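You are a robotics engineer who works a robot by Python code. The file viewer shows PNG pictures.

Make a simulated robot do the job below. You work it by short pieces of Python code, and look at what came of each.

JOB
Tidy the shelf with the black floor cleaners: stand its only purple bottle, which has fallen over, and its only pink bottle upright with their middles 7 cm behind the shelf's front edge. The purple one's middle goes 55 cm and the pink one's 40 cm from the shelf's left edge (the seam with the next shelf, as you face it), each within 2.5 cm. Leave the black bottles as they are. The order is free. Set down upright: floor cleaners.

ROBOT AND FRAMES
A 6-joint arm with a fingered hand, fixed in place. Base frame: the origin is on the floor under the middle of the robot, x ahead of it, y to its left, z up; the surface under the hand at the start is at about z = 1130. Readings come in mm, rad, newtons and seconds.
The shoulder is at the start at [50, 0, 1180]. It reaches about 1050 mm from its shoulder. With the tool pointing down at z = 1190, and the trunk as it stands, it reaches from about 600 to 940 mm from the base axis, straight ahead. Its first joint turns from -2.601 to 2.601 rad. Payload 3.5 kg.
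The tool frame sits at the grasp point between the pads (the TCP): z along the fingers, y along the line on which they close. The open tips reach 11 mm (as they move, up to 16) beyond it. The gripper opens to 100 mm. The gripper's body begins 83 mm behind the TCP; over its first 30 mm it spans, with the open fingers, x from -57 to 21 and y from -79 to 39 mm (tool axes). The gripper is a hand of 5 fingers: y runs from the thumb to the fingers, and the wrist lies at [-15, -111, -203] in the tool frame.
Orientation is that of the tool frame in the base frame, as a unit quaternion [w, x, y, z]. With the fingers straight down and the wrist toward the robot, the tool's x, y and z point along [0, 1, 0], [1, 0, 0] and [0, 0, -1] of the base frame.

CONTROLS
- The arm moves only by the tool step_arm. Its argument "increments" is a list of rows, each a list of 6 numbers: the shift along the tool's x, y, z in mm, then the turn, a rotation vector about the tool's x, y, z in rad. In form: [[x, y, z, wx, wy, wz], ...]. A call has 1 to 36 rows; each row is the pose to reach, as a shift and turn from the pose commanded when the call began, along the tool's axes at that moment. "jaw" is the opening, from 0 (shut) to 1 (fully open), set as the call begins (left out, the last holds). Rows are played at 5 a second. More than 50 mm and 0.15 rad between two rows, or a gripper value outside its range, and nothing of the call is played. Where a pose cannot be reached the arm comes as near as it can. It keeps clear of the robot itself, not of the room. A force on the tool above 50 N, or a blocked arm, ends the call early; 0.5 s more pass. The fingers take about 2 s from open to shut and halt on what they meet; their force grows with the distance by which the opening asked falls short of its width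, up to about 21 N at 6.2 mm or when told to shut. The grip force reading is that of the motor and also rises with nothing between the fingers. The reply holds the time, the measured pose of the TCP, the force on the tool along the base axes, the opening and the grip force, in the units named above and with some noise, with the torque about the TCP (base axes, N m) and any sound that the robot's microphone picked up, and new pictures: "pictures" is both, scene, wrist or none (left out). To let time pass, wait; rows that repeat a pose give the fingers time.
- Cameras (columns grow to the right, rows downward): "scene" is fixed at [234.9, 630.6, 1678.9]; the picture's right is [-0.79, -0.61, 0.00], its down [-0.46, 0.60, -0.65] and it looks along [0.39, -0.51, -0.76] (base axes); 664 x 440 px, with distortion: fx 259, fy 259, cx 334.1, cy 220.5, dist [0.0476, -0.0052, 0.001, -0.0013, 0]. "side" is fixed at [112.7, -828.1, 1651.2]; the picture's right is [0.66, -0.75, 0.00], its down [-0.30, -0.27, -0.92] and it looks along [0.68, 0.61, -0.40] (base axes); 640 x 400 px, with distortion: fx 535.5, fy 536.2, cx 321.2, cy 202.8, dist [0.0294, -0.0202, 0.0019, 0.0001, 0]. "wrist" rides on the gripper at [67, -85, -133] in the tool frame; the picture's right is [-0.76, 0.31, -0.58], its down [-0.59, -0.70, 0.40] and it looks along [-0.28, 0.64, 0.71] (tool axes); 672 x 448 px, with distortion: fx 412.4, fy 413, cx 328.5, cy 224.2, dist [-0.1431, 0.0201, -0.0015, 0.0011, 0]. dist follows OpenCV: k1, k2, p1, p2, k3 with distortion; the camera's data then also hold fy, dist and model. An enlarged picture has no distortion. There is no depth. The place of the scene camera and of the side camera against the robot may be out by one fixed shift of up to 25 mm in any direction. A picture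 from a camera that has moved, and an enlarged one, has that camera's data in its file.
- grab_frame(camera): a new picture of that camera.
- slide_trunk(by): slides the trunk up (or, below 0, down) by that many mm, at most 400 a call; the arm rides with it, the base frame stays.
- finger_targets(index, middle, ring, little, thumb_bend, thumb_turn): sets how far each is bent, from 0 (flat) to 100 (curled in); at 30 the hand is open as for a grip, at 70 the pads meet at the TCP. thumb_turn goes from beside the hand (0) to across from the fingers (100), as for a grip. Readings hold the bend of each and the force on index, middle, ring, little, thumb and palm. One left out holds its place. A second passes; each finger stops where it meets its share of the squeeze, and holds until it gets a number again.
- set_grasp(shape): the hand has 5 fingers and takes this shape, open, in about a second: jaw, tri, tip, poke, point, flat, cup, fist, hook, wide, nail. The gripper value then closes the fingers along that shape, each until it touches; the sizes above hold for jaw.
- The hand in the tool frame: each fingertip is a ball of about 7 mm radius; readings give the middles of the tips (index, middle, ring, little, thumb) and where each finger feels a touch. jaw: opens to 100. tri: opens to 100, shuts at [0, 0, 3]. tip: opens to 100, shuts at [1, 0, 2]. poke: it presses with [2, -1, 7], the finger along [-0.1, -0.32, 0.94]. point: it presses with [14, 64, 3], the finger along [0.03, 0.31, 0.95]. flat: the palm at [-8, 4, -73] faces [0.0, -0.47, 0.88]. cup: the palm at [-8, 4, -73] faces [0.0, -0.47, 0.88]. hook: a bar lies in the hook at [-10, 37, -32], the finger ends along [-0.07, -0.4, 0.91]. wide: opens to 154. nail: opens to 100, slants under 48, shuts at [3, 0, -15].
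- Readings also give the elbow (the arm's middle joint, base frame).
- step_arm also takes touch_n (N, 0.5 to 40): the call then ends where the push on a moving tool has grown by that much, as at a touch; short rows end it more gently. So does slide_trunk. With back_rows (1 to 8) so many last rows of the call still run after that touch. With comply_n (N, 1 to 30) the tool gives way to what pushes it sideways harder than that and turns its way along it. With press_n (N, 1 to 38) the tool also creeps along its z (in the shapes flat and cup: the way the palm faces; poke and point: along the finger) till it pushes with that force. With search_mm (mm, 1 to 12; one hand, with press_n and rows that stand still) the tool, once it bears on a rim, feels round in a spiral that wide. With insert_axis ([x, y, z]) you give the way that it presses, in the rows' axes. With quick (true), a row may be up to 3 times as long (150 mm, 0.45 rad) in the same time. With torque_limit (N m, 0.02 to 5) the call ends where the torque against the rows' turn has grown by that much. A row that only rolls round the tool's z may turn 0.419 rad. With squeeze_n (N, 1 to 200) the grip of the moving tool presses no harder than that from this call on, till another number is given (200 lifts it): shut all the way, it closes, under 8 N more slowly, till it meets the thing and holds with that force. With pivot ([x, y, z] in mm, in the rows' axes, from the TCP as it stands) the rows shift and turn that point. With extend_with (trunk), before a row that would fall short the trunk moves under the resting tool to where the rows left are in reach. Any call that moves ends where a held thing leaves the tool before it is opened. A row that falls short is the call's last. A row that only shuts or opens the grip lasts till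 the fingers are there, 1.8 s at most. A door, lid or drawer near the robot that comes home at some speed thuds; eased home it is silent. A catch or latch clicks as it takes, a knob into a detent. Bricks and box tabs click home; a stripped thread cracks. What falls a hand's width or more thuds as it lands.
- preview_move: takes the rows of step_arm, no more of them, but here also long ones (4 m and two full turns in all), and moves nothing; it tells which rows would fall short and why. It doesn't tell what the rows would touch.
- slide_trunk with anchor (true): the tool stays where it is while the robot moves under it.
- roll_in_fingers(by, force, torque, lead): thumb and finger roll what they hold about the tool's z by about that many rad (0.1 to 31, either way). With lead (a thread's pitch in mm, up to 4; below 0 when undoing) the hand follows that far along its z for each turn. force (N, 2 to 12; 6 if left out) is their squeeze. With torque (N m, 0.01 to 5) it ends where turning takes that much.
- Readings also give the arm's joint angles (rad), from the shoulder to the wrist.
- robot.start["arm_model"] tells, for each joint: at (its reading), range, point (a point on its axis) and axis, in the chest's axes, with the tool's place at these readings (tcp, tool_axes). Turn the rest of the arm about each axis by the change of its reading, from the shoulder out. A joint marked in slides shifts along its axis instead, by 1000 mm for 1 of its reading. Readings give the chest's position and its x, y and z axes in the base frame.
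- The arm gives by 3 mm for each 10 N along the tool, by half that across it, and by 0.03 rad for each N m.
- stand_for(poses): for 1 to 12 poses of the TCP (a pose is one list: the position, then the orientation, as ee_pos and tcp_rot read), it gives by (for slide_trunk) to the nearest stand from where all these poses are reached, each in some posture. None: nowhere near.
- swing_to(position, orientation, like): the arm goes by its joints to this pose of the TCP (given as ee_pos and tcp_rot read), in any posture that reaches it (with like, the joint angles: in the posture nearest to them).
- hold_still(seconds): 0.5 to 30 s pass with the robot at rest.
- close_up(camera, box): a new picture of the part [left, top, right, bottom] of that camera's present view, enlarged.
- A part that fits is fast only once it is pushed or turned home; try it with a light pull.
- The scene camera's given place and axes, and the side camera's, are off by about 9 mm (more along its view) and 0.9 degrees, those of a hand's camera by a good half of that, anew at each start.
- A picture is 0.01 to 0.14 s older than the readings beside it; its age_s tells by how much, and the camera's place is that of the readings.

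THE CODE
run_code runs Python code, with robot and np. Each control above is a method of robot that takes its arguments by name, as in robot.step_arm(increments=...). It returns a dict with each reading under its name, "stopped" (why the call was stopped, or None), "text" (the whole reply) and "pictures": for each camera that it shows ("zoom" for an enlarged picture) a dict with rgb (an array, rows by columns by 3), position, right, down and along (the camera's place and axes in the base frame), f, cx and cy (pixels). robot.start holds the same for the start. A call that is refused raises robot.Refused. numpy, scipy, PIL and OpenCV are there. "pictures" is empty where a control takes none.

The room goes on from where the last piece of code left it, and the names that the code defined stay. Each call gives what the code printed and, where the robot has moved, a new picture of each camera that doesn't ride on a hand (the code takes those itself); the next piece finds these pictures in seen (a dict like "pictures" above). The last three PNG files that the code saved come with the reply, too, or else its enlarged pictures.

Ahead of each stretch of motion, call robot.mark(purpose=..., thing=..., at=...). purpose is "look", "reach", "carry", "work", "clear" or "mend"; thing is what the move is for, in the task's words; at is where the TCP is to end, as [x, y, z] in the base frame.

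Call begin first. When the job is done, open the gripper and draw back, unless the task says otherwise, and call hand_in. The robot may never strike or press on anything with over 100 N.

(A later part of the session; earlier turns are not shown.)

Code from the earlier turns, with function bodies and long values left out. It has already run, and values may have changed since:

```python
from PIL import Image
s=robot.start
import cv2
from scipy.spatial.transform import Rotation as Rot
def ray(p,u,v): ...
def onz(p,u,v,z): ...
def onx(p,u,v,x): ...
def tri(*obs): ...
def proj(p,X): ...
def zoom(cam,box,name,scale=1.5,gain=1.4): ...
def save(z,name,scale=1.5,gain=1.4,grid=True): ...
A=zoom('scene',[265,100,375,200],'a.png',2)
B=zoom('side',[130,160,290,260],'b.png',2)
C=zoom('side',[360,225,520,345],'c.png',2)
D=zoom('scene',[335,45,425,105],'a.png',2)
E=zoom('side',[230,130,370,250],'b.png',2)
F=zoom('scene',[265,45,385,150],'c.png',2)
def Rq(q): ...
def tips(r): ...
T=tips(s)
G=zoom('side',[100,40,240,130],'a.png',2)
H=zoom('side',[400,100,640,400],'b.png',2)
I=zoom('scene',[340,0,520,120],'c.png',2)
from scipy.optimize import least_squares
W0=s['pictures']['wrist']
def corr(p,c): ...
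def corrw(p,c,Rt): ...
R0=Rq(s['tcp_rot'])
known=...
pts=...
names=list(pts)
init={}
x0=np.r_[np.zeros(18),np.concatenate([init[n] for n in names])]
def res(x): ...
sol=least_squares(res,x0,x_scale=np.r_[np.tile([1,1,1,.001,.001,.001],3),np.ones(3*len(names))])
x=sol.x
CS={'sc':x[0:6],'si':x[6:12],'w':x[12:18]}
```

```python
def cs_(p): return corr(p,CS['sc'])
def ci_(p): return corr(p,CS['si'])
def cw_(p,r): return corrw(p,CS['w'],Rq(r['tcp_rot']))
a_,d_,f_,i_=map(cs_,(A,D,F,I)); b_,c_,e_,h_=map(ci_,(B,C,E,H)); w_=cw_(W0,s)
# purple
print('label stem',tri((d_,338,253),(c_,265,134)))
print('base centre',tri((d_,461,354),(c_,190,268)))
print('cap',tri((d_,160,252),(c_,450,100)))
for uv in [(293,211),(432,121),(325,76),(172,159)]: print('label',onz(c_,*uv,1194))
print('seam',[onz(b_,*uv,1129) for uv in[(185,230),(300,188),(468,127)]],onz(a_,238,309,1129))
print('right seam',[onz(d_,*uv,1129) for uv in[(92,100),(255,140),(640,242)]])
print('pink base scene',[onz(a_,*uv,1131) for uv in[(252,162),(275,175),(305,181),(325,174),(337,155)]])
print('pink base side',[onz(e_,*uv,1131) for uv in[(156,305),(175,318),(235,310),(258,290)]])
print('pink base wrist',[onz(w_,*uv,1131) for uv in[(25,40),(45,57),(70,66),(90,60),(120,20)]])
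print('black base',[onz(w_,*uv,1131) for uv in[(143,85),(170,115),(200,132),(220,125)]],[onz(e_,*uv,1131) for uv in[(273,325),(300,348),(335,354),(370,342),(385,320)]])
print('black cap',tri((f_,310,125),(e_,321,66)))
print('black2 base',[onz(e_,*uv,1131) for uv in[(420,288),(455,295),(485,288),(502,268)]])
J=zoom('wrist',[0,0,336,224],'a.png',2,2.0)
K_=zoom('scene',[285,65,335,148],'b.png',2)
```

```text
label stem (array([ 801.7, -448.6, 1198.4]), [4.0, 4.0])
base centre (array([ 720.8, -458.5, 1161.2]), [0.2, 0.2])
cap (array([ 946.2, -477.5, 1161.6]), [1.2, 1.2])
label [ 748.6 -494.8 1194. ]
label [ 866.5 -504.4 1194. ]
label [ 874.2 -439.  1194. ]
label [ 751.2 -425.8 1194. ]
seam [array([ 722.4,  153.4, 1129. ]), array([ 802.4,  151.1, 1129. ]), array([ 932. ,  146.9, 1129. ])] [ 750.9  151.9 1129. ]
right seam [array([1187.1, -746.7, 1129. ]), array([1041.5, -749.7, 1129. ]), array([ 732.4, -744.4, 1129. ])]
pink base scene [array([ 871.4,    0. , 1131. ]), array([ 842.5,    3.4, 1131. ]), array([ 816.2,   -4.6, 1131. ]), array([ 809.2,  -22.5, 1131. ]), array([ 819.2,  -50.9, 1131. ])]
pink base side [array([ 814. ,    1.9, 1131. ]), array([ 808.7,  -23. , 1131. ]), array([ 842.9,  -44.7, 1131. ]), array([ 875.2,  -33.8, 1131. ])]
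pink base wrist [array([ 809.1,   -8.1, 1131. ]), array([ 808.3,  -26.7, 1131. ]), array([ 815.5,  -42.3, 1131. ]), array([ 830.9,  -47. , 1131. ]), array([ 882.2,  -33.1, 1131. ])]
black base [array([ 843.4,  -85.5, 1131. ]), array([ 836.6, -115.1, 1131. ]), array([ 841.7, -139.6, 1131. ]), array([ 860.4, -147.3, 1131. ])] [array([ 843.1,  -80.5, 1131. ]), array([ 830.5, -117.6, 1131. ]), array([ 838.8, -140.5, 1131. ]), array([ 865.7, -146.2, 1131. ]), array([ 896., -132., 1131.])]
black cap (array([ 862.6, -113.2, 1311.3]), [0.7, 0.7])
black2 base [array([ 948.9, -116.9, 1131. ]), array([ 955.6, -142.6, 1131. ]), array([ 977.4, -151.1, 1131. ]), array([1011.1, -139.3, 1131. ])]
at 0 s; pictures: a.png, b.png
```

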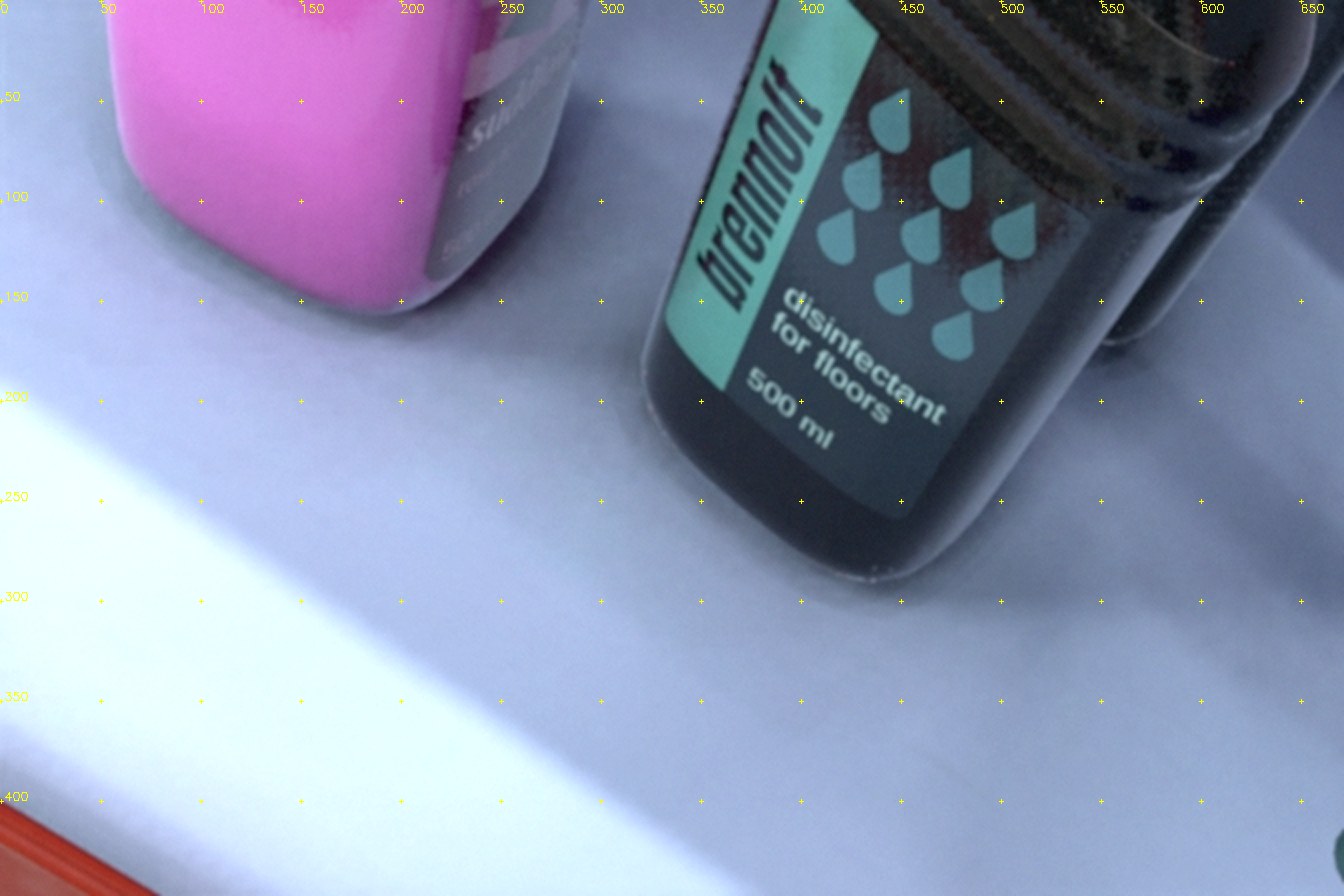

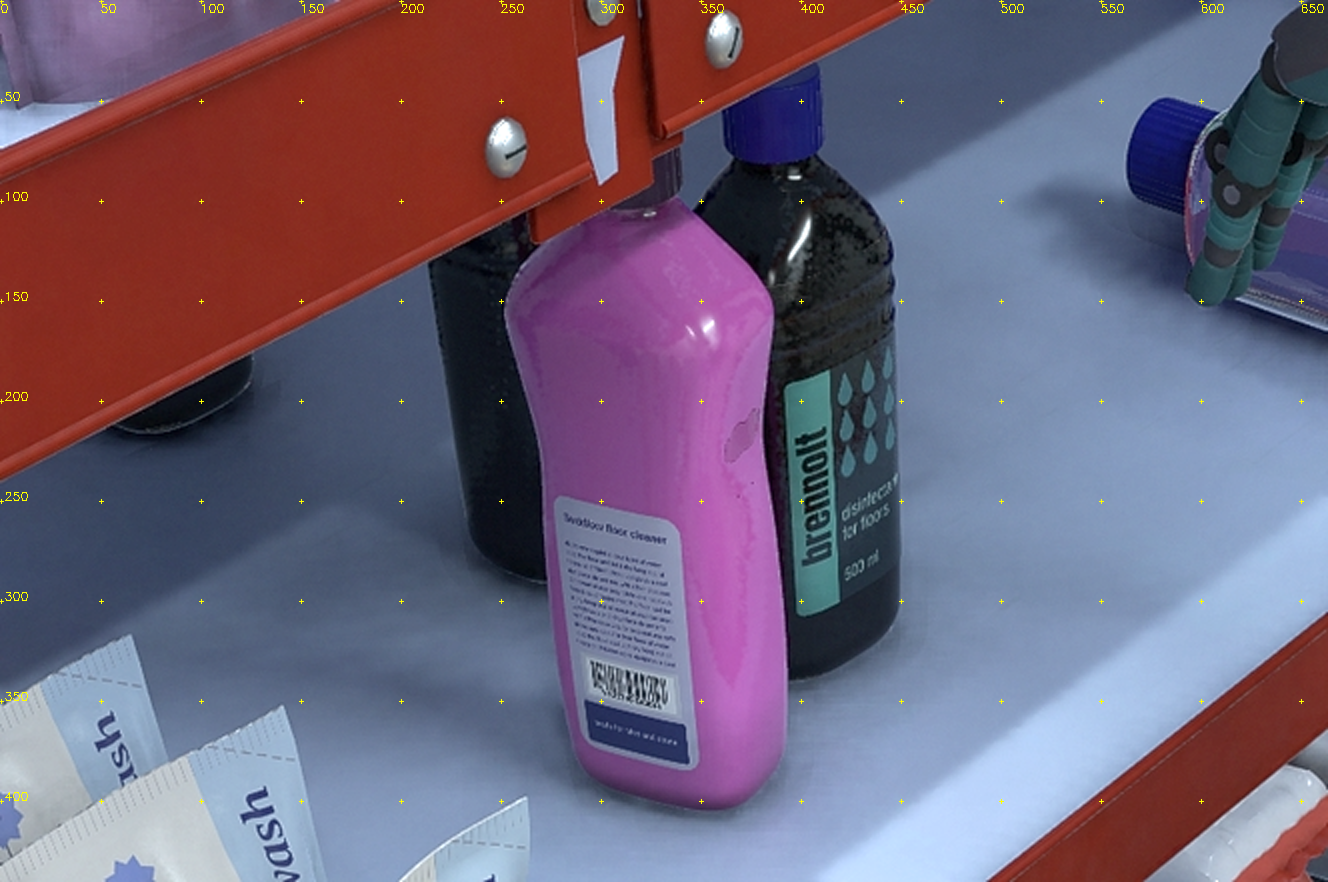

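```python
M=s['arm_model']; PT=np.array(M['point']); AX=np.array(M['axis']); AT=np.array(M['at']); RG=np.array(M['range'])
CH=np.array(s['chest position']); CA=np.array(s['chest axes']).T
TA=np.array(M['tool_axes']).T
def fk_all(q,ch=None):
    ch=CH if ch is None else ch
    R=CA.copy(); t=np.array(ch,float); out=[]
    for i in range(7):
        d=q[i]-AT[i]
        if i!=2:
            a=AX[i]/np.linalg.norm(AX[i])
            if M['slides'][i]: t=t+R@(a*1000*d)
            else:
                Ri=Rot.from_rotvec(a*d).as_matrix(); t=t+R@(PT[i]-Ri@PT[i]); R=R@Ri
        out.append((R.copy(),t.copy()))
    return out
def fk(q,ch=None):
    R,t=fk_all(q,ch)[-1]; return R@np.array(M['tcp'])+t, R@TA
def ik(p,R,q0,ch=None):
    idx=[0,1,3,4,5,6]
    def f(v):
        q=np.zeros(7);q[idx]=v; pp,RR=fk(q,ch); return np.r_[(pp-p)/200,Rot.from_matrix(RR@R.T).as_rotvec()]
    so=least_squares(f,np.array(q0)[idx]); q=np.zeros(7);q[idx]=so.x; return q
print(fk(s['joint angles']))
WR=CA@PT[5]+CH; print('wrist',WR)
L1=zoom('side',[60,80,320,220],'a.png',2)
L2=zoom('scene',[380,0,620,270],'b.png',2)
print(proj(i_,WR),proj(ci_(L1),WR))
o,d=ray(i_,253,99.5); a5=CA@AX[5]
def line_hit(p,u,v,P,a):
    o,d=ray(p,u,v); t=np.linalg.lstsq(np.c_[a,-d],o-P,rcond=None)[0]; return t[0],np.linalg.norm(P+a*t[0]-o-d*t[1])
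print(line_hit(i_,253,99.5,WR,a5),line_hit(h_,115,48,WR,a5))
```

```text
(array([ 710.1, -236.6, 1239.3]), array([[-0.,  1.,  0.],
       [ 1.,  0., -0.],
       [-0.,  0., -1.]]))
wrist [ 599.6 -251.8 1442.6]
[[288.5 109.1]] [[445.3 134.1]]
(np.float64(-43.23392717717259), np.float64(2.5035536641297886)) (np.float64(40.38769018884663), np.float64(1.4205496414042524))
at 0 s; pictures: a.png, b.png
```

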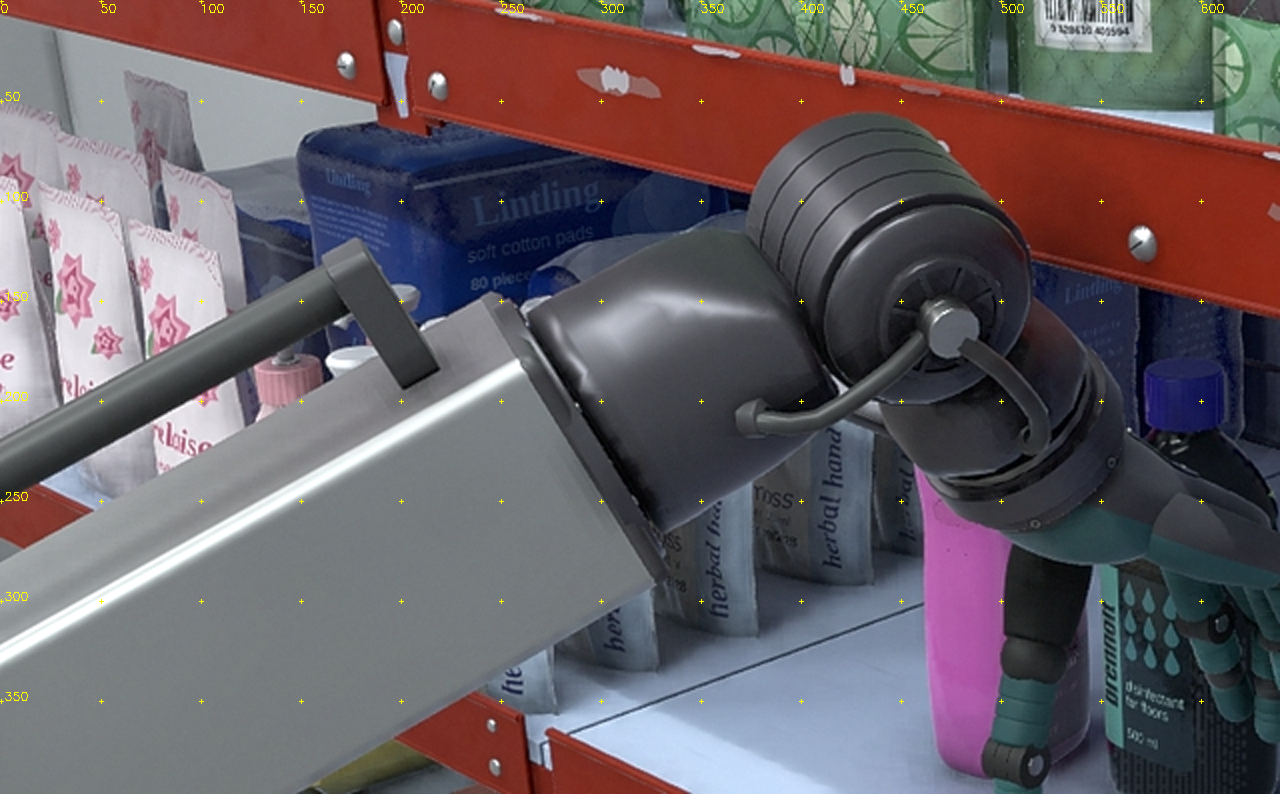

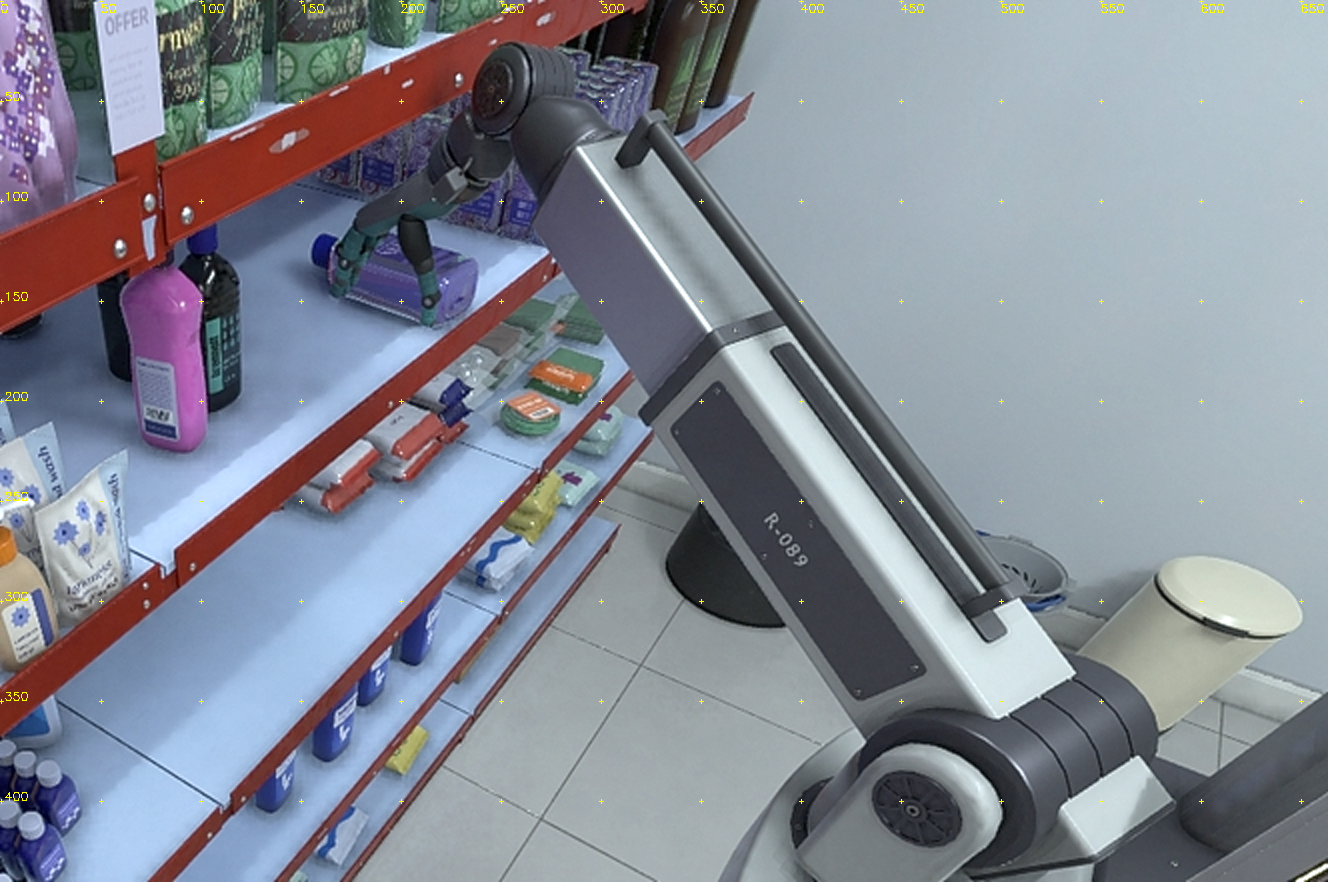

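```python
l1=ci_(L1)
aa=CA@AX[3]; side_=np.cross([0,0,1],aa); side_/=np.linalg.norm(side_); up_=np.cross(aa,side_)
def armc(X): return np.array([(X-WR)@aa,(X-WR)@side_,(X-WR)@up_])
X,e=tri((l1,172,126),(i_,434,129)); print('handle',armc(X),e)
X,e=tri((l1,258,180),(i_,400,153)); print('beam corner R',armc(X),e)
X,e=tri((l1,243,148),(i_,349,166)); print('beam corner L',armc(X),e)
# housing radius from silhouettes
for p,uv in [(l1,(440,56)),(l1,(490,92)),(l1,(515,135)),(i_,(290,49)),(i_,(235,85))]:
    print(line_hit(p,*uv,WR,a5))
# purple: rounded box silhouette fit
sil={'c':[(126,210),(125,255),(135,281),(160,305),(210,331),(255,345),(275,342),(350,292),(420,240),(455,215),(470,185),(476,140),(465,110),(440,88),(400,72),(355,64),(320,74),(260,108),(200,140),(145,171),(130,187)],
 'd':[(507,290),(500,325),(490,365),(470,392),(440,412),(416,420),(370,408),(300,385),(240,363),(215,353),(174,305),(175,260),(186,232),(320,214),(420,239),(470,255),(495,268)]}
def sdbox(P,v):
    cx,cy,yaw,hl,hw,ht,r,r2=v
    c,s_=np.cos(yaw),np.sin(yaw); d=P-np.array([cx,cy,1129+ht]); l=d[...,0]*c+d[...,1]*s_; w=-d[...,0]*s_+d[...,1]*c; t=d[...,2]
    qa=np.stack([abs(w)-hw+r,abs(t)-ht+r],-1); d2=np.linalg.norm(np.maximum(qa,0),axis=-1)+np.minimum(qa.max(-1),0)-r
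    rr=np.where(l>0,r2,8.)
    qb=np.stack([d2+rr,abs(l)-hl+rr],-1); return np.linalg.norm(np.maximum(qb,0),axis=-1)+np.minimum(qb.max(-1),0)-rr
RS=[]
for k,p in(('c',c_),('d',d_)):
    for uv in sil[k]:
        o,d=ray(p,*uv); t0=(np.array([820,-465,1160])-o)@d; RS.append(o+d*(t0+np.linspace(-160,160,641))[:,None])
RS=np.array(RS)
so=least_squares(lambda v:sdbox(RS,v).min(1),[820,-467,-.08,100,46,32,18,25],x_scale=[1,1,.01,1,1,1,1,1])
print(np.round(so.x,3).tolist(),so.fun)
```

```text
handle [-127.5    4.9   78.9] [0.2, 0.2]
beam corner R [-102.8  -14.9   37.2] [2.0, 2.0]
beam corner L [-102.8   36.6   40. ] [0.8, 0.8]
(np.float64(-62.76854432685422), np.float64(29.115374625069535))
(np.float64(1.5168140278762803), np.float64(35.67176312889229))
(np.float64(46.69661492133824), np.float64(28.95128023868109))
(np.float64(-18.06293762554066), np.float64(35.7409348298518))
(np.float64(-66.66275521536026), np.float64(9.307882212026755))
[818.65, -468.47, -0.079, 98.437, 45.913, 34.824, 19.478, 34.889] [ 0.3  0.1 -0.5  1.2  0.9 -1.9 -0.4  1.1  0.7  0.8 -0.1  0.  -2.8  1.5
  1.9 -1.9 -1.5 -1.2 -0.1  0.2 -0.2  0.1 -0.5 -0.9  0.8  1.  -1.2  0.6
  1.9  1.8  1.3 -0.5  0.4  1.2 -1.2  1.9  1.8 -0.7]
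at 0 s; pictures: none, as the robot has not moved
```

```python
P0=np.array(s['ee_pos'])
def tl(X): return R0.T@(X-P0)
for n,a,b in [('th tip',(393,404),(212,350)),('th IP',(400,360),(210,311)),('th prox',(392,320),(215,275)),('th MCP',(384,286),(221,241)),('th meta',(365,220),(228,195)),
  ('ix tip',(188,341),(354,271)),('ix DIP',(198,316),(350,252)),('ix PIP',(212,280),(336,216)),('ix prox',(226,240),(323,192))]:
    X,e=tri((d_,*a),(e_,*b)); print(n,tl(X),e)
print('index knuckle',tl(onz(d_,245,195,1239.9+68)), 'by plane x_tool', [tl(ray(d_,*uv)[0]+ray(d_,*uv)[1]*((P0[1]+8-ray(d_,*uv)[0][1])/ray(d_,*uv)[1][1])) for uv in[(245,195),(226,240),(212,280),(198,316),(188,341)]])
def ony(p,u,v,y):
    o,d=ray(p,u,v); return o+d*(y-o[1])/d[1]
print('little side',[tl(ony(e_,*uv,P0[1]-43)) for uv in[(421,260),(412,245),(405,225),(385,180)]])
print('palm lower edge',[tl(ony(e_,*uv,P0[1]-52)) for uv in[(385,193),(340,185),(300,172),(260,177),(220,165)]])
Z=zoom('scene',[345,35,425,100],'a.png',2)
```

```text
th tip [  0.4 -58.3   3.1] [0.0, 0.0]
th IP [  0.5 -58.4 -18.4] [0.4, 0.4]
th prox [  2.  -52.1 -35.8] [0.3, 0.3]
th MCP [  3.6 -45.9 -51. ] [1.1, 1.1]
th meta [  6.2 -35.  -75. ] [2.1, 2.1]
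ix tip [ 7.2 55.6  0.1] [0.5, 0.5]
ix DIP [  6.1  51.4 -12.9] [0.3, 0.3]
ix PIP [  9.3  43.6 -34.4] [1.1, 1.1]
ix prox [  9.8  36.  -52.7] [1.0, 1.0]
index knuckle [ -7.2  38.  -68. ] by plane x_tool [array([  8. ,  29.1, -74.5]), array([  8. ,  37.5, -52.7]), array([  8. ,  43.8, -32.8]), array([  8. ,  50.4, -14.1]), array([ 8. , 55.3, -0.7])]
little side [array([-43. ,  53.9, -20.9]), array([-43. ,  46.8, -31.9]), array([-43. ,  41.4, -45. ]), array([-43. ,  26.5, -74.6])]
palm lower edge [array([-52. ,  16.3, -73. ]), array([-52. , -16.1, -87.1]), array([ -52. ,  -43.1, -101.9]), array([ -52. ,  -69.2, -107.2]), array([ -52. ,  -93.5, -120.3])]
at 0 s; pictures: a.png
```

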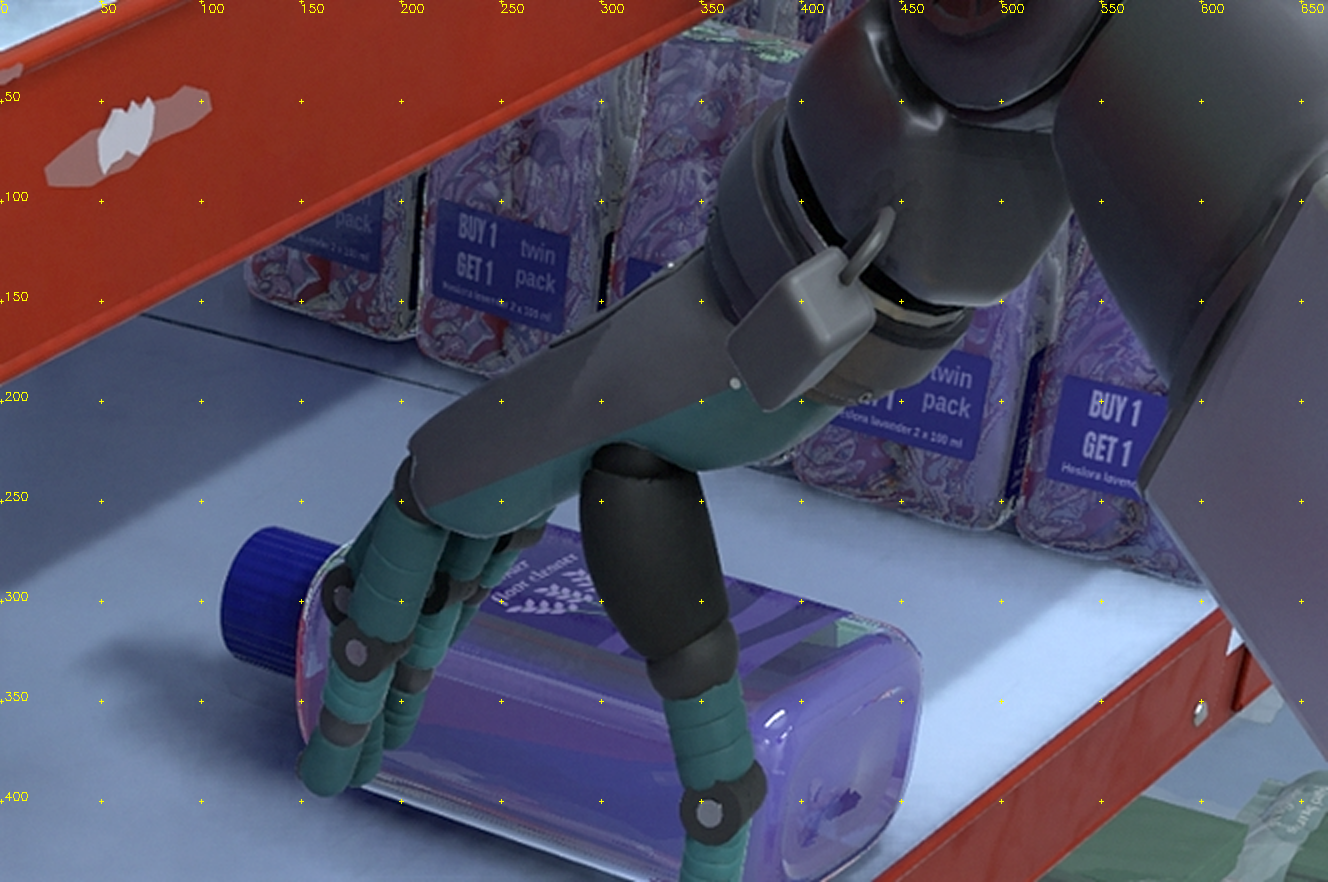

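```python
from scipy.interpolate import PchipInterpolator, CubicSpline
from scipy.spatial.transform import Slerp
def Rh(th,psi,roll=0):
    t=np.radians(th); R=np.array([[np.cos(t),0,np.sin(t)],[0,-1,0],[np.sin(t),0,-np.cos(t)]]).T
    return Rot.from_euler('z',psi,degrees=True).as_matrix()@R@Rot.from_euler('x',roll,degrees=True).as_matrix()
def quat(R): q=Rot.from_matrix(R).as_quat(); return [q[3],q[0],q[1],q[2]]
def path(way,n,ts=None,ease=True):
    way=np.array(way,float)
    if ts is None:
        d=np.sqrt((np.diff(way[:,:3],axis=0)**2).sum(1)+((np.diff(way[:,3:],axis=0)*4.)**2).sum(1)); ts=np.r_[0,np.cumsum(d)]
    ts=np.array(ts,float)/ts[-1]; f=PchipInterpolator(ts,way); u=np.arange(1,n+1)/n
    if ease: u=0.45*u+0.55*(3*u*u-2*u**3)
    return f(u)
def poses(V): return [(v[:3],Rh(*v[3:])) for v in V]
def rows(PS,cur):
    p0,Rc=cur
    return [np.r_[Rc.T@(p-p0),Rot.from_matrix(Rc.T@R).as_rotvec()].tolist() for p,R in PS]
def seg(a,b,r,n=4): return [(np.array(a)+(np.array(b)-np.array(a))*t,r) for t in np.linspace(0,1,n)]
def hand_sph(half):  # half = tip centre distance from the TCP
    S=[]
    for x,dz in((7,0),(-11,4),(-28,0),(-43,-20)):
        S+=seg((x,half,dz),(x,0.55*half+14,-36),8.5,4)+seg((x,0.55*half+14,-36),(x,28,-74),10.5,3)
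    S+=seg((0,-half,3),(0,-0.7*half-18,-19),9,3)+seg((0,-0.7*half-18,-19),(4,-0.4*half-23,-51),12,3)+seg((4,-0.4*half-23,-51),(6,-30,-95),16,3)
    for x in(8,-17,-42): S+=seg((x,20,-84),(x,-45,-118),16,5)
    for a in np.linspace(0,2*np.pi,12,endpoint=False):
        for t in(0,25): S.append((np.array([-15,-58,-132])-t*np.array([0,.6,.8])+32*(np.cos(a)*np.array([1,0,0])+np.sin(a)*np.array([0,.8,-.6])),12))
    S+=seg((60,-85,-140),(60,-95,-155),20,2)
    return np.array([c for c,_ in S]),np.array([r for _,r in S])
def arm_sph(q,ch=None):
    F_=fk_all(q,ch); R,t=F_[3]; w=R@PT[5]+t; a=R@AX[3]; sd=np.cross([0,0,1],a); sd/=np.linalg.norm(sd); up=np.cross(a,sd)
    a5=F_[4][0]@AX[5]; b=np.cross(a5,a); S=[]
    for l in(-36,0,36):
        for an in np.linspace(0,2*np.pi,12,endpoint=False): S.append((w+a5*l+28*(np.cos(an)*a+np.sin(an)*b),9))
    S+=seg(w-45*a,w-90*a,43,3)
    for l in(-108,-160,-220):
        for u in(-36,36):
            for v in(-36,36): S.append((w+l*a+u*sd+v*up,9))
        S.append((w+(l-19)*a+79*up,13))
    return np.array([c for c,_ in S]),np.array([r for _,r in S]),w
def sdb(P,lo,hi):
    lo,hi=np.array(lo),np.array(hi); q=abs(P-(lo+hi)/2)-(hi-lo)/2; return np.linalg.norm(np.maximum(q,0),axis=-1)+np.minimum(q.max(-1),0)
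def sdc(P,c,r,h):
    q=np.stack([np.linalg.norm(P[:,:2]-c,axis=1)-r,abs(P[:,2]-1129-h/2)-h/2],-1); return np.linalg.norm(np.maximum(q,0),axis=-1)+np.minimum(q.max(-1),0)
PV=np.array([818.65,-468.47,-0.079,98.4,45.9,34.3,19.5,34.9])
OB={'board':lambda P:sdb(P,[700,-1500,1090],[1250,1500,1129]),'lip':lambda P:sdb(P,[697,-1500,1090],[706,1500,1143]),
 'upper':lambda P:sdb(P,[675,-1500,1423],[1250,1500,1750]),'black':lambda P:np.minimum(sdc(P,[866,-113],35,185),sdc(P,[982,-118],35,185)),
 'pink':lambda P:sdb(P,[806,-46,1129],[880,4,1360]),'purple':lambda P:sdbox(P,PV),'left':lambda P:sdb(P,[700,165,1129],[1250,900,1330])}
def check(PS,q0,half,ch=None,every=1,held=None):
    hs,hr=hand_sph(half); q=np.array(q0)
    for i,(p,R) in enumerate(PS):
        qn=ik(p,R,q,ch); dq=abs(qn-q).max(); q=qn; a,ar,w=arm_sph(q,ch)
        S=np.r_[p+hs@R.T,a]; r=np.r_[hr,ar]
        if i%every==0 or i==len(PS)-1:
            cl={k:int((f(S)-r).min()) for k,f in OB.items()}
            ex=''
            if held is not None:
                Hh=p+held@R.T; ex=' held low %.0f lip %.0f top %.0f'%(Hh[:,2].min()-1129,OB['lip'](Hh).min(),Hh[:,2].max())
            print(i,p.round(),'w',w.round(),np.round(q[[0,1,3,4,5,6]],2).tolist(),'dq %.2f'%dq,{k:v for k,v in cl.items() if v<45},ex)
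    return q
def steps(rw):
    rw=np.r_[np.zeros((1,6)),rw]; return np.linalg.norm(np.diff(rw[:,:3],axis=0),axis=1).max().round(1), max((Rot.from_rotvec(a[3:]).inv()*Rot.from_rotvec(b[3:])).magnitude() for a,b in zip(rw[:-1],rw[1:]))
yaw=-4.5; ax=np.array([np.cos(np.radians(yaw)),np.sin(np.radians(yaw)),0]); lat=np.array([-ax[1],ax[0],0])
base_c=np.array([818.65,-468.47,1163.])-98.4*ax
Gp=base_c+114*ax-3*lat+[0,0,4]
print(Gp, abs(Rh(0,90)-R0).max())
way=[[*P0,0,90,0],[700,-335,1240,26,42,0],[*(Gp-95*ax+[0,0,62]),43,yaw,0],[*(Gp-35*ax+[0,0,27]),31,yaw,0],[*Gp,21,yaw,0]]
V1=path(way,28); q=check(poses(V1),s['joint angles'],74)
print(steps(rows(poses(V1),(P0,R0))))
print(robot.preview_move(increments=rows(poses(V1),(P0,R0)))['text'])
```

```text
[ 834.  -472.7 1167. ] 2.220446049250313e-16
0 [ 709. -239. 1240.] w [ 597. -254. 1442.] [0.43, 1.98, 0.18, 0.26, -1.39, -0.35] dq 0.04 {'upper': 6} 
1 [ 707. -244. 1240.] w [ 594. -260. 1442.] [0.44, 1.98, 0.18, 0.26, -1.38, -0.31] dq 0.05 {'upper': 9} 
2 [ 706. -250. 1240.] w [ 591. -266. 1441.] [0.46, 1.98, 0.18, 0.26, -1.38, -0.25] dq 0.06 {'upper': 12} 
3 [ 704. -257. 1240.] w [ 587. -273. 1439.] [0.47, 1.98, 0.18, 0.26, -1.37, -0.19] dq 0.06 {'upper': 16} 
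4 [ 703. -265. 1240.] w [ 583. -281. 1438.] [0.48, 1.98, 0.17, 0.26, -1.36, -0.12] dq 0.07 {'upper': 20} 
5 [ 702. -273. 1240.] w [ 578. -288. 1435.] [0.5, 1.97, 0.17, 0.26, -1.35, -0.05] dq 0.07 {'upper': 25} 
6 [ 701. -283. 1240.] w [ 573. -296. 1433.] [0.51, 1.97, 0.17, 0.26, -1.33, 0.03] dq 0.08 {'upper': 30} 
7 [ 701. -293. 1240.] w [ 567. -303. 1429.] [0.53, 1.97, 0.17, 0.25, -1.31, 0.11] dq 0.08 {'upper': 31} 
8 [ 700. -305. 1240.] w [ 561. -309. 1426.] [0.54, 1.96, 0.17, 0.24, -1.28, 0.2] dq 0.09 {'upper': 30} 
9 [ 700. -317. 1240.] w [ 556. -315. 1422.] [0.55, 1.96, 0.16, 0.23, -1.25, 0.29] dq 0.09 {'upper': 29, 'purple': 44} 
10 [ 700. -329. 1240.] w [ 551. -319. 1418.] [0.57, 1.95, 0.16, 0.2, -1.22, 0.38] dq 0.09 {'upper': 28, 'purple': 33} 
11 [ 700. -343. 1240.] w [ 547. -323. 1413.] [0.57, 1.95, 0.16, 0.17, -1.18, 0.48] dq 0.10 {'upper': 28, 'purple': 24} 
12 [ 701. -359. 1240.] w [ 545. -326. 1408.] [0.58, 1.94, 0.16, 0.13, -1.14, 0.6] dq 0.12 {'upper': 26, 'purple': 20} 
13 [ 704. -378. 1239.] w [ 546. -329. 1402.] [0.58, 1.93, 0.16, 0.06, -1.1, 0.74] dq 0.14 {'upper': 24, 'purple': 20} 
14 [ 708. -398. 1238.] w [ 550. -332. 1395.] [0.58, 1.92, 0.16, -0.02, -1.05, 0.89] dq 0.15 {'upper': 22, 'purple': 20} 
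15 [ 712. -417. 1237.] w [ 558. -334. 1388.] [0.58, 1.9, 0.16, -0.11, -1.02, 1.04] dq 0.15 {'upper': 18, 'purple': 21} 
16 [ 718. -435. 1235.] w [ 567. -335. 1382.] [0.57, 1.89, 0.17, -0.2, -1.0, 1.18] dq 0.14 {'upper': 15, 'purple': 24} 
17 [ 724. -449. 1234.] w [ 578. -338. 1376.] [0.57, 1.87, 0.18, -0.27, -0.98, 1.3] dq 0.12 {'upper': 14, 'purple': 29} 
18 [ 731. -459. 1232.] w [ 589. -340. 1371.] [0.56, 1.86, 0.18, -0.33, -0.97, 1.38] dq 0.08 {'upper': 16, 'purple': 32} 
19 [ 738. -465. 1229.] w [ 598. -342. 1368.] [0.56, 1.85, 0.19, -0.35, -0.97, 1.42] dq 0.04 {'upper': 19, 'purple': 32} 
20 [ 749. -467. 1225.] w [ 611. -344. 1366.] [0.55, 1.85, 0.2, -0.36, -0.98, 1.42] dq 0.01 {'upper': 23, 'purple': 30} 
21 [ 766. -468. 1215.] w [ 638. -346. 1364.] [0.53, 1.83, 0.23, -0.39, -1.02, 1.41] dq 0.04 {'upper': 29, 'purple': 23} 
22 [ 785. -469. 1203.] w [ 667. -348. 1362.] [0.51, 1.82, 0.25, -0.42, -1.07, 1.4] dq 0.05 {'upper': 17, 'purple': 14} 
23 [ 799. -470. 1194.] w [ 691. -350. 1360.] [0.5, 1.81, 0.27, -0.44, -1.12, 1.39] dq 0.04 {'board': 41, 'upper': 14, 'purple': 9} 
24 [ 811. -471. 1186.] w [ 711. -351. 1358.] [0.49, 1.8, 0.29, -0.46, -1.15, 1.37] dq 0.04 {'board': 35, 'upper': 16, 'purple': 6} 
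25 [ 820. -472. 1179.] w [ 729. -353. 1356.] [0.48, 1.8, 0.3, -0.47, -1.19, 1.36] dq 0.03 {'board': 29, 'upper': 18, 'purple': 4} 
26 [ 828. -472. 1172.] w [ 744. -354. 1353.] [0.47, 1.79, 0.32, -0.48, -1.22, 1.35] dq 0.03 {'board': 23, 'upper': 20, 'purple': 3} 
27 [ 834. -473. 1167.] w [ 756. -355. 1351.] [0.46, 1.78, 0.33, -0.5, -1.24, 1.34] dq 0.02 {'board': 19, 'upper': 22, 'purple': 0} 
(np.float64(21.4), 0.13545247182146072)
every row is in reach
fingertips at the last pose, as now bent (base frame): [[836.0, -529.0, 1169.0], [821.0, -530.0, 1159.0], [804.0, -528.0, 1157.0], [783.0, -523.0, 1171.0], [840.0, -416.0, 1164.0]]
at 0 s; pictures: scene, side
```

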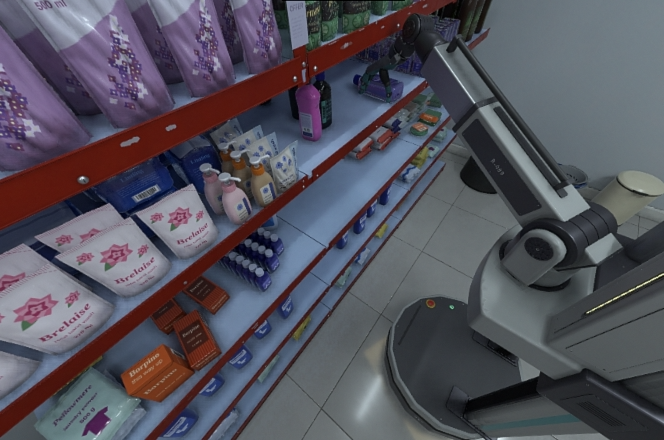

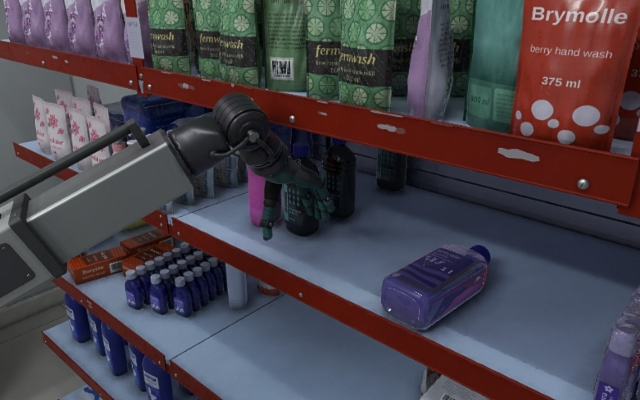

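```python
TH=22
Gp=base_c+114*ax-3*lat+[0,0,7]; Rg=Rh(TH,yaw)
# points of the bottle in the tool frame
def bottle_pts():
    P=[]
    for l in(0,4,100,165):
        for a in np.linspace(0,2*np.pi,24,endpoint=False):
            k=0.92 if l==0 else 1
            P.append(base_c+l*ax+k*(lat*(26.4*np.sign(np.cos(a))+19.5*np.cos(a))+np.array([0,0,1])*(14.5*np.sign(np.sin(a))+19.5*np.sin(a))))
    for a in np.linspace(0,2*np.pi,8,endpoint=False): P.append(base_c+237*ax+20*(lat*np.cos(a)+np.array([0,0,np.sin(a)])))
    return np.array(P)
held=(bottle_pts()-Gp)@Rg; bc_t=Rg.T@(base_c-Gp)
qg=ik(Gp,Rg,q); print(qg.round(3).tolist())
for fy in(-5,-15):
    Rf=Rh(TH+90,fy); Pf=np.array([771,-397,1129.])-Rf@bc_t; print('final',Pf)
    way=[[*Gp,TH,yaw,0],[*(Gp+[0,0,12]),TH+1,yaw,0],[822,-462,1222,TH+22,-10,0],[803,-443,1251,TH+46,-16,0],[782,-417,1264,TH+70,-17,0],[*(Pf+[0,0,14]),TH+90,fy,0],[*Pf,TH+90,fy,0]]
    V2=path(way,30); check(poses(V2),qg,56,held=held,every=2)
```

```text
[0.466, 1.787, 0.0, 0.326, -0.491, -1.23, 1.346]
final [ 763.8 -399.4 1243. ]
0 [ 834. -473. 1177.] w [ 751. -355. 1359.] [0.47, 1.8, 0.33, -0.49, -1.23, 1.35] dq 0.01 {'board': 29, 'upper': 14, 'purple': -3}  held low 7 lip 12 top 1205
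2 [ 834. -472. 1190.] w [ 744. -353. 1368.] [0.47, 1.81, 0.32, -0.48, -1.21, 1.36] dq 0.01 {'board': 40, 'upper': 5, 'purple': 0}  held low 15 lip 14 top 1219
4 [ 831. -470. 1201.] w [ 730. -348. 1371.] [0.47, 1.82, 0.31, -0.47, -1.16, 1.42] dq 0.03 {'upper': 2, 'purple': 3}  held low 17 lip 16 top 1235
6 [ 827. -467. 1212.] w [ 711. -339. 1367.] [0.47, 1.82, 0.29, -0.49, -1.08, 1.52] dq 0.05 {'upper': 6, 'purple': 2}  held low 16 lip 17 top 1254
8 [ 822. -462. 1222.] w [ 692. -326. 1358.] [0.47, 1.81, 0.26, -0.52, -0.99, 1.64] dq 0.06 {'upper': 15, 'purple': 3}  held low 14 lip 19 top 1280
10 [ 817. -457. 1233.] w [ 676. -313. 1348.] [0.46, 1.81, 0.24, -0.58, -0.91, 1.78] dq 0.08 {'upper': 24, 'purple': 7}  held low 14 lip 21 top 1304
12 [ 810. -451. 1243.] w [ 662. -297. 1333.] [0.45, 1.79, 0.22, -0.67, -0.82, 1.96] dq 0.09 {'upper': 29, 'purple': 10}  held low 14 lip 24 top 1328
14 [ 803. -443. 1251.] w [ 648. -283. 1314.] [0.44, 1.77, 0.19, -0.8, -0.72, 2.16] dq 0.10 {'upper': 37, 'purple': 12}  held low 13 lip 29 top 1348
16 [ 796. -434. 1257.] w [ 635. -271. 1291.] [0.43, 1.74, 0.17, -0.97, -0.63, 2.4] dq 0.13 {'purple': 14}  held low 13 lip 27 top 1365
18 [ 789. -425. 1262.] w [ 626. -259. 1266.] [0.42, 1.71, 0.16, -1.21, -0.56, 2.7] dq 0.16 {'purple': 14}  held low 14 lip 26 top 1377
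20 [ 782. -417. 1264.] w [ 621. -251. 1241.] [0.41, 1.67, 0.15, -1.47, -0.53, 3.03] dq 0.16 {'purple': 11}  held low 15 lip 23 top 1384
22 [ 774. -409. 1263.] w [ 610. -254. 1211.] [0.42, 1.62, 0.14, -1.79, -0.48, 3.43] dq 0.21 {'lip': 43, 'purple': 5}  held low 15 lip 22 top 1387
24 [ 768. -403. 1262.] w [ 598. -264. 1186.] [0.45, 1.58, 0.13, -2.15, -0.44, 3.87] dq 0.21 {'lip': 31, 'purple': -2}  held low 16 lip 26 top 1385
26 [ 764. -400. 1259.] w [ 592. -271. 1171.] [0.46, 1.56, 0.13, -2.37, -0.44, 4.13] dq 0.10 {'board': 38, 'lip': 24, 'purple': -7}  held low 16 lip 29 top 1382
28 [ 764. -399. 1252.] w [ 592. -273. 1162.] [0.46, 1.54, 0.13, -2.42, -0.45, 4.19] dq 0.01 {'board': 31, 'lip': 17, 'purple': -13}  held low 9 lip 29 top 1375
29 [ 764. -399. 1243.] w [ 592. -273. 1153.] [0.46, 1.53, 0.13, -2.44, -0.46, 4.21] dq 0.02 {'board': 23, 'lip': 9, 'purple': -18}  held low 0 lip 29 top 1366
final [ 763.5 -398.1 1243. ]
0 [ 834. -473. 1177.] w [ 752. -355. 1359.] [0.47, 1.8, 0.33, -0.49, -1.23, 1.35] dq 0.01 {'board': 29, 'upper': 14, 'purple': -3}  held low 6 lip 12 top 1205
2 [ 834. -472. 1189.] w [ 745. -354. 1368.] [0.47, 1.81, 0.32, -0.48, -1.21, 1.36] dq 0.01 {'board': 40, 'upper': 5, 'purple': 0}  held low 14 lip 14 top 1219
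4 [ 832. -471. 1201.] w [ 731. -349. 1371.] [0.47, 1.82, 0.31, -0.47, -1.17, 1.41] dq 0.03 {'upper': 2, 'purple': 3}  held low 17 lip 16 top 1234
6 [ 827. -467. 1211.] w [ 713. -339. 1367.] [0.47, 1.82, 0.29, -0.48, -1.09, 1.51] dq 0.05 {'upper': 6, 'purple': 2}  held low 16 lip 17 top 1253
8 [ 823. -462. 1221.] w [ 694. -327. 1359.] [0.47, 1.81, 0.26, -0.51, -1.0, 1.63] dq 0.06 {'upper': 14, 'purple': 3}  held low 14 lip 18 top 1277
10 [ 817. -458. 1231.] w [ 678. -315. 1349.] [0.46, 1.81, 0.24, -0.57, -0.92, 1.76] dq 0.07 {'upper': 23, 'purple': 7}  held low 14 lip 21 top 1302
12 [ 811. -452. 1241.] w [ 663. -299. 1336.] [0.45, 1.8, 0.22, -0.66, -0.83, 1.93] dq 0.09 {'upper': 28, 'purple': 9}  held low 14 lip 24 top 1325
14 [ 804. -445. 1250.] w [ 650. -285. 1318.] [0.44, 1.78, 0.2, -0.78, -0.74, 2.12] dq 0.10 {'upper': 36, 'purple': 12}  held low 14 lip 28 top 1345
16 [ 798. -436. 1256.] w [ 638. -273. 1296.] [0.43, 1.75, 0.18, -0.93, -0.65, 2.35] dq 0.12 {'purple': 13}  held low 13 lip 28 top 1361
18 [ 790. -427. 1261.] w [ 628. -262. 1273.] [0.42, 1.72, 0.16, -1.14, -0.57, 2.62] dq 0.14 {'purple': 15}  held low 14 lip 26 top 1375
20 [ 783. -419. 1264.] w [ 622. -253. 1248.] [0.41, 1.68, 0.15, -1.4, -0.54, 2.94] dq 0.16 {'purple': 12}  held low 15 lip 24 top 1383
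22 [ 776. -411. 1264.] w [ 618. -247. 1219.] [0.41, 1.63, 0.14, -1.7, -0.53, 3.31] dq 0.20 {'purple': 7}  held low 15 lip 21 top 1386
24 [ 768. -403. 1262.] w [ 616. -244. 1189.] [0.41, 1.59, 0.14, -1.98, -0.57, 3.67] dq 0.16 {'board': 43, 'lip': 29, 'purple': 1}  held low 16 lip 23 top 1386
26 [ 764. -399. 1259.] w [ 616. -243. 1171.] [0.4, 1.56, 0.14, -2.12, -0.61, 3.85] dq 0.07 {'board': 32, 'lip': 19, 'purple': -2}  held low 16 lip 25 top 1382
28 [ 763. -398. 1252.] w [ 616. -243. 1162.] [0.4, 1.54, 0.14, -2.15, -0.63, 3.89] dq 0.01 {'board': 25, 'lip': 12, 'purple': -9}  held low 9 lip 25 top 1375
29 [ 763. -398. 1243.] w [ 616. -243. 1153.] [0.4, 1.53, 0.14, -2.17, -0.64, 3.91] dq 0.02 {'board': 18, 'lip': 4, 'purple': -18}  held low 0 lip 25 top 1366
at 0 s; pictures: none, as the robot has not moved
```

```python
CMD=[P0.copy(),R0.copy()]
def brief(r):
    print({k:r.get(k) for k in('stopped','clock','ee_pos','tcp_rot','contact_force','torque','finger_gap','finger_force','bend','finger forces','joint angles','chest position')})
    extra=[l for l in r['text'].split('\n') if l.split(':')[0] not in('clock','ee_pos','tcp_rot','contact_force','torque','finger_gap','finger_force','bend','finger forces','joint angles','chest position','chest axes','elbow','shape','trunk travel left (down, up)')]
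    print('\n'.join(extra))
def go(PS,**kw):
    global last
    r=robot.step_arm(increments=rows(PS,CMD),**kw); last=r
    if r['stopped']: CMD[:]=[np.array(r['ee_pos']),Rq(r['tcp_rot'])]
    else: CMD[:]=[np.array(PS[-1][0]),PS[-1][1]]
    brief(r); return r
Pre=Gp-80*ax+[0,0,52]
way=[[*P0,0,90,0],[697,-335,1240,27,42,0],[*(Gp-112*ax+[0,12,60]),44,2,0],[*Pre,41,yaw,0]]
V1=path(way,20); check(poses(V1),s['joint angles'],84,every=2); print(steps(rows(poses(V1),CMD)))
```

```text
0 [ 709. -239. 1240.] w [ 596. -255. 1442.] [0.43, 1.98, 0.18, 0.26, -1.39, -0.35] dq 0.05 {'upper': 7} 
2 [ 704. -253. 1240.] w [ 588. -270. 1440.] [0.46, 1.98, 0.18, 0.26, -1.38, -0.22] dq 0.07 {'upper': 15} 
4 [ 700. -272. 1240.] w [ 576. -287. 1435.] [0.5, 1.97, 0.17, 0.26, -1.35, -0.05] dq 0.09 {'upper': 26} 
6 [ 698. -296. 1240.] w [ 562. -305. 1428.] [0.54, 1.97, 0.17, 0.26, -1.3, 0.13] dq 0.10 {'upper': 33} 
8 [ 697. -324. 1240.] w [ 549. -319. 1418.] [0.57, 1.95, 0.16, 0.23, -1.23, 0.34] dq 0.10 {'upper': 32, 'purple': 33} 
10 [ 698. -356. 1240.] w [ 538. -330. 1406.] [0.59, 1.94, 0.15, 0.17, -1.14, 0.56] dq 0.11 {'upper': 33, 'purple': 19} 
12 [ 703. -393. 1237.] w [ 536. -341. 1389.] [0.61, 1.91, 0.15, 0.09, -1.03, 0.79] dq 0.12 {'upper': 34, 'purple': 17} 
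14 [ 711. -427. 1234.] w [ 545. -346. 1374.] [0.61, 1.88, 0.15, -0.04, -0.95, 1.03] dq 0.12 {'upper': 32, 'purple': 22} 
16 [ 721. -450. 1230.] w [ 564. -346. 1366.] [0.59, 1.86, 0.17, -0.19, -0.92, 1.24] dq 0.10 {'upper': 25, 'purple': 34} 
18 [ 743. -463. 1225.] w [ 601. -345. 1365.] [0.56, 1.85, 0.2, -0.33, -0.96, 1.38] dq 0.06 {'upper': 23, 'purple': 35} 
19 [ 754. -466. 1222.] w [ 619. -344. 1365.] [0.54, 1.84, 0.21, -0.37, -0.99, 1.42] dq 0.04 {'upper': 24, 'purple': 35} 
(np.float64(19.1), 0.12439483224468484)
at 0 s; pictures: none, as the robot has not moved
```

```python
robot.mark(purpose='reach',thing='purple bottle',at=Gp.round().tolist())
r=robot.set_grasp(shape='wide'); brief(r)
r=go(poses(V1),pictures='wrist')
W1=cw_(r['pictures']['wrist'],r)
def overlay(p,P,name,scale=2,gain=1.6,col=(0,255,0)):
    im=(255*np.clip(p['rgb']/255.*gain,0,1)**0.85).astype(np.uint8); im=cv2.resize(im,None,fx=scale,fy=scale,interpolation=cv2.INTER_CUBIC)
    P=np.array(P); P=P[(P-p['position'])@p['along']>20]
    for u,v in proj(p,P):
        if abs(u)<2000 and abs(v)<2000: cv2.circle(im,(int((u+.5)*scale),int((v+.5)*scale)),2,col,-1)
    Image.fromarray(im).save(name)
overlay(W1,np.r_[bottle_pts(),tips(r)],'a.png')
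z=ci_(robot.close_up(camera='side',box=[290,120,530,345])['pictures']['zoom']); overlay(z,np.r_[bottle_pts(),tips(r)],'b.png')
z=cs_(robot.close_up(camera='scene',box=[335,20,455,110])['pictures']['zoom']); overlay(z,np.r_[bottle_pts(),tips(r)],'c.png')
```

```text
{'stopped': None, 'clock': 0.9, 'ee_pos': [709.1, -236.9, 1240.0], 'tcp_rot': [0.001, 0.707, 0.707, 0.001], 'contact_force': [-0.2, 0.2, 0.0], 'torque': [0.02, 0.0, 0.0], 'finger_gap': 153.5, 'finger_force': 0.1, 'bend': [12.0, 14.0, 12.0, 0.0, 0.0, 100.0], 'finger forces': [0.0, 0.0, 0.0, 0.0, 0.0, 0.0], 'joint angles': [0.429, 1.981, 0.0, 0.178, 0.258, -1.386, -0.398], 'chest position': [-0.8, -1.0, 1179.5]}
fingertips: [[6.1, 80.0, -18.9], [-10.2, 82.7, -15.4], [-28.6, 81.0, -15.7], [-46.4, 72.9, -38.2], [-0.8, -84.8, -13.2]]
{'stopped': None, 'clock': 5.4, 'ee_pos': [755.8, -470.2, 1222.7], 'tcp_rot': [0.013, 0.936, -0.037, 0.349], 'contact_force': [0.0, -0.1, -0.1], 'torque': [0.01, 0.03, 0.03], 'finger_gap': 153.7, 'finger_force': 0.0, 'bend': [11.0, 13.0, 10.0, 0.0, 0.0, 100.0], 'finger forces': [0.0, 0.0, 0.0, 0.0, 0.0, 0.1], 'joint angles': [0.546, 1.841, 0.0, 0.213, -0.368, -0.99, 1.415], 'chest position': [-0.8, -1.4, 1179.5]}
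fingertips: [[5.9, 81.8, -20.1], [-11.5, 83.7, -15.7], [-27.6, 83.9, -19.7], [-47.6, 76.3, -41.6], [0.3, -85.0, -13.7]]
joints allow a turn about the tool's z of: [1.222, -2.793]
at 5 s; pictures: scene, side, a.png, b.png, c.png
```

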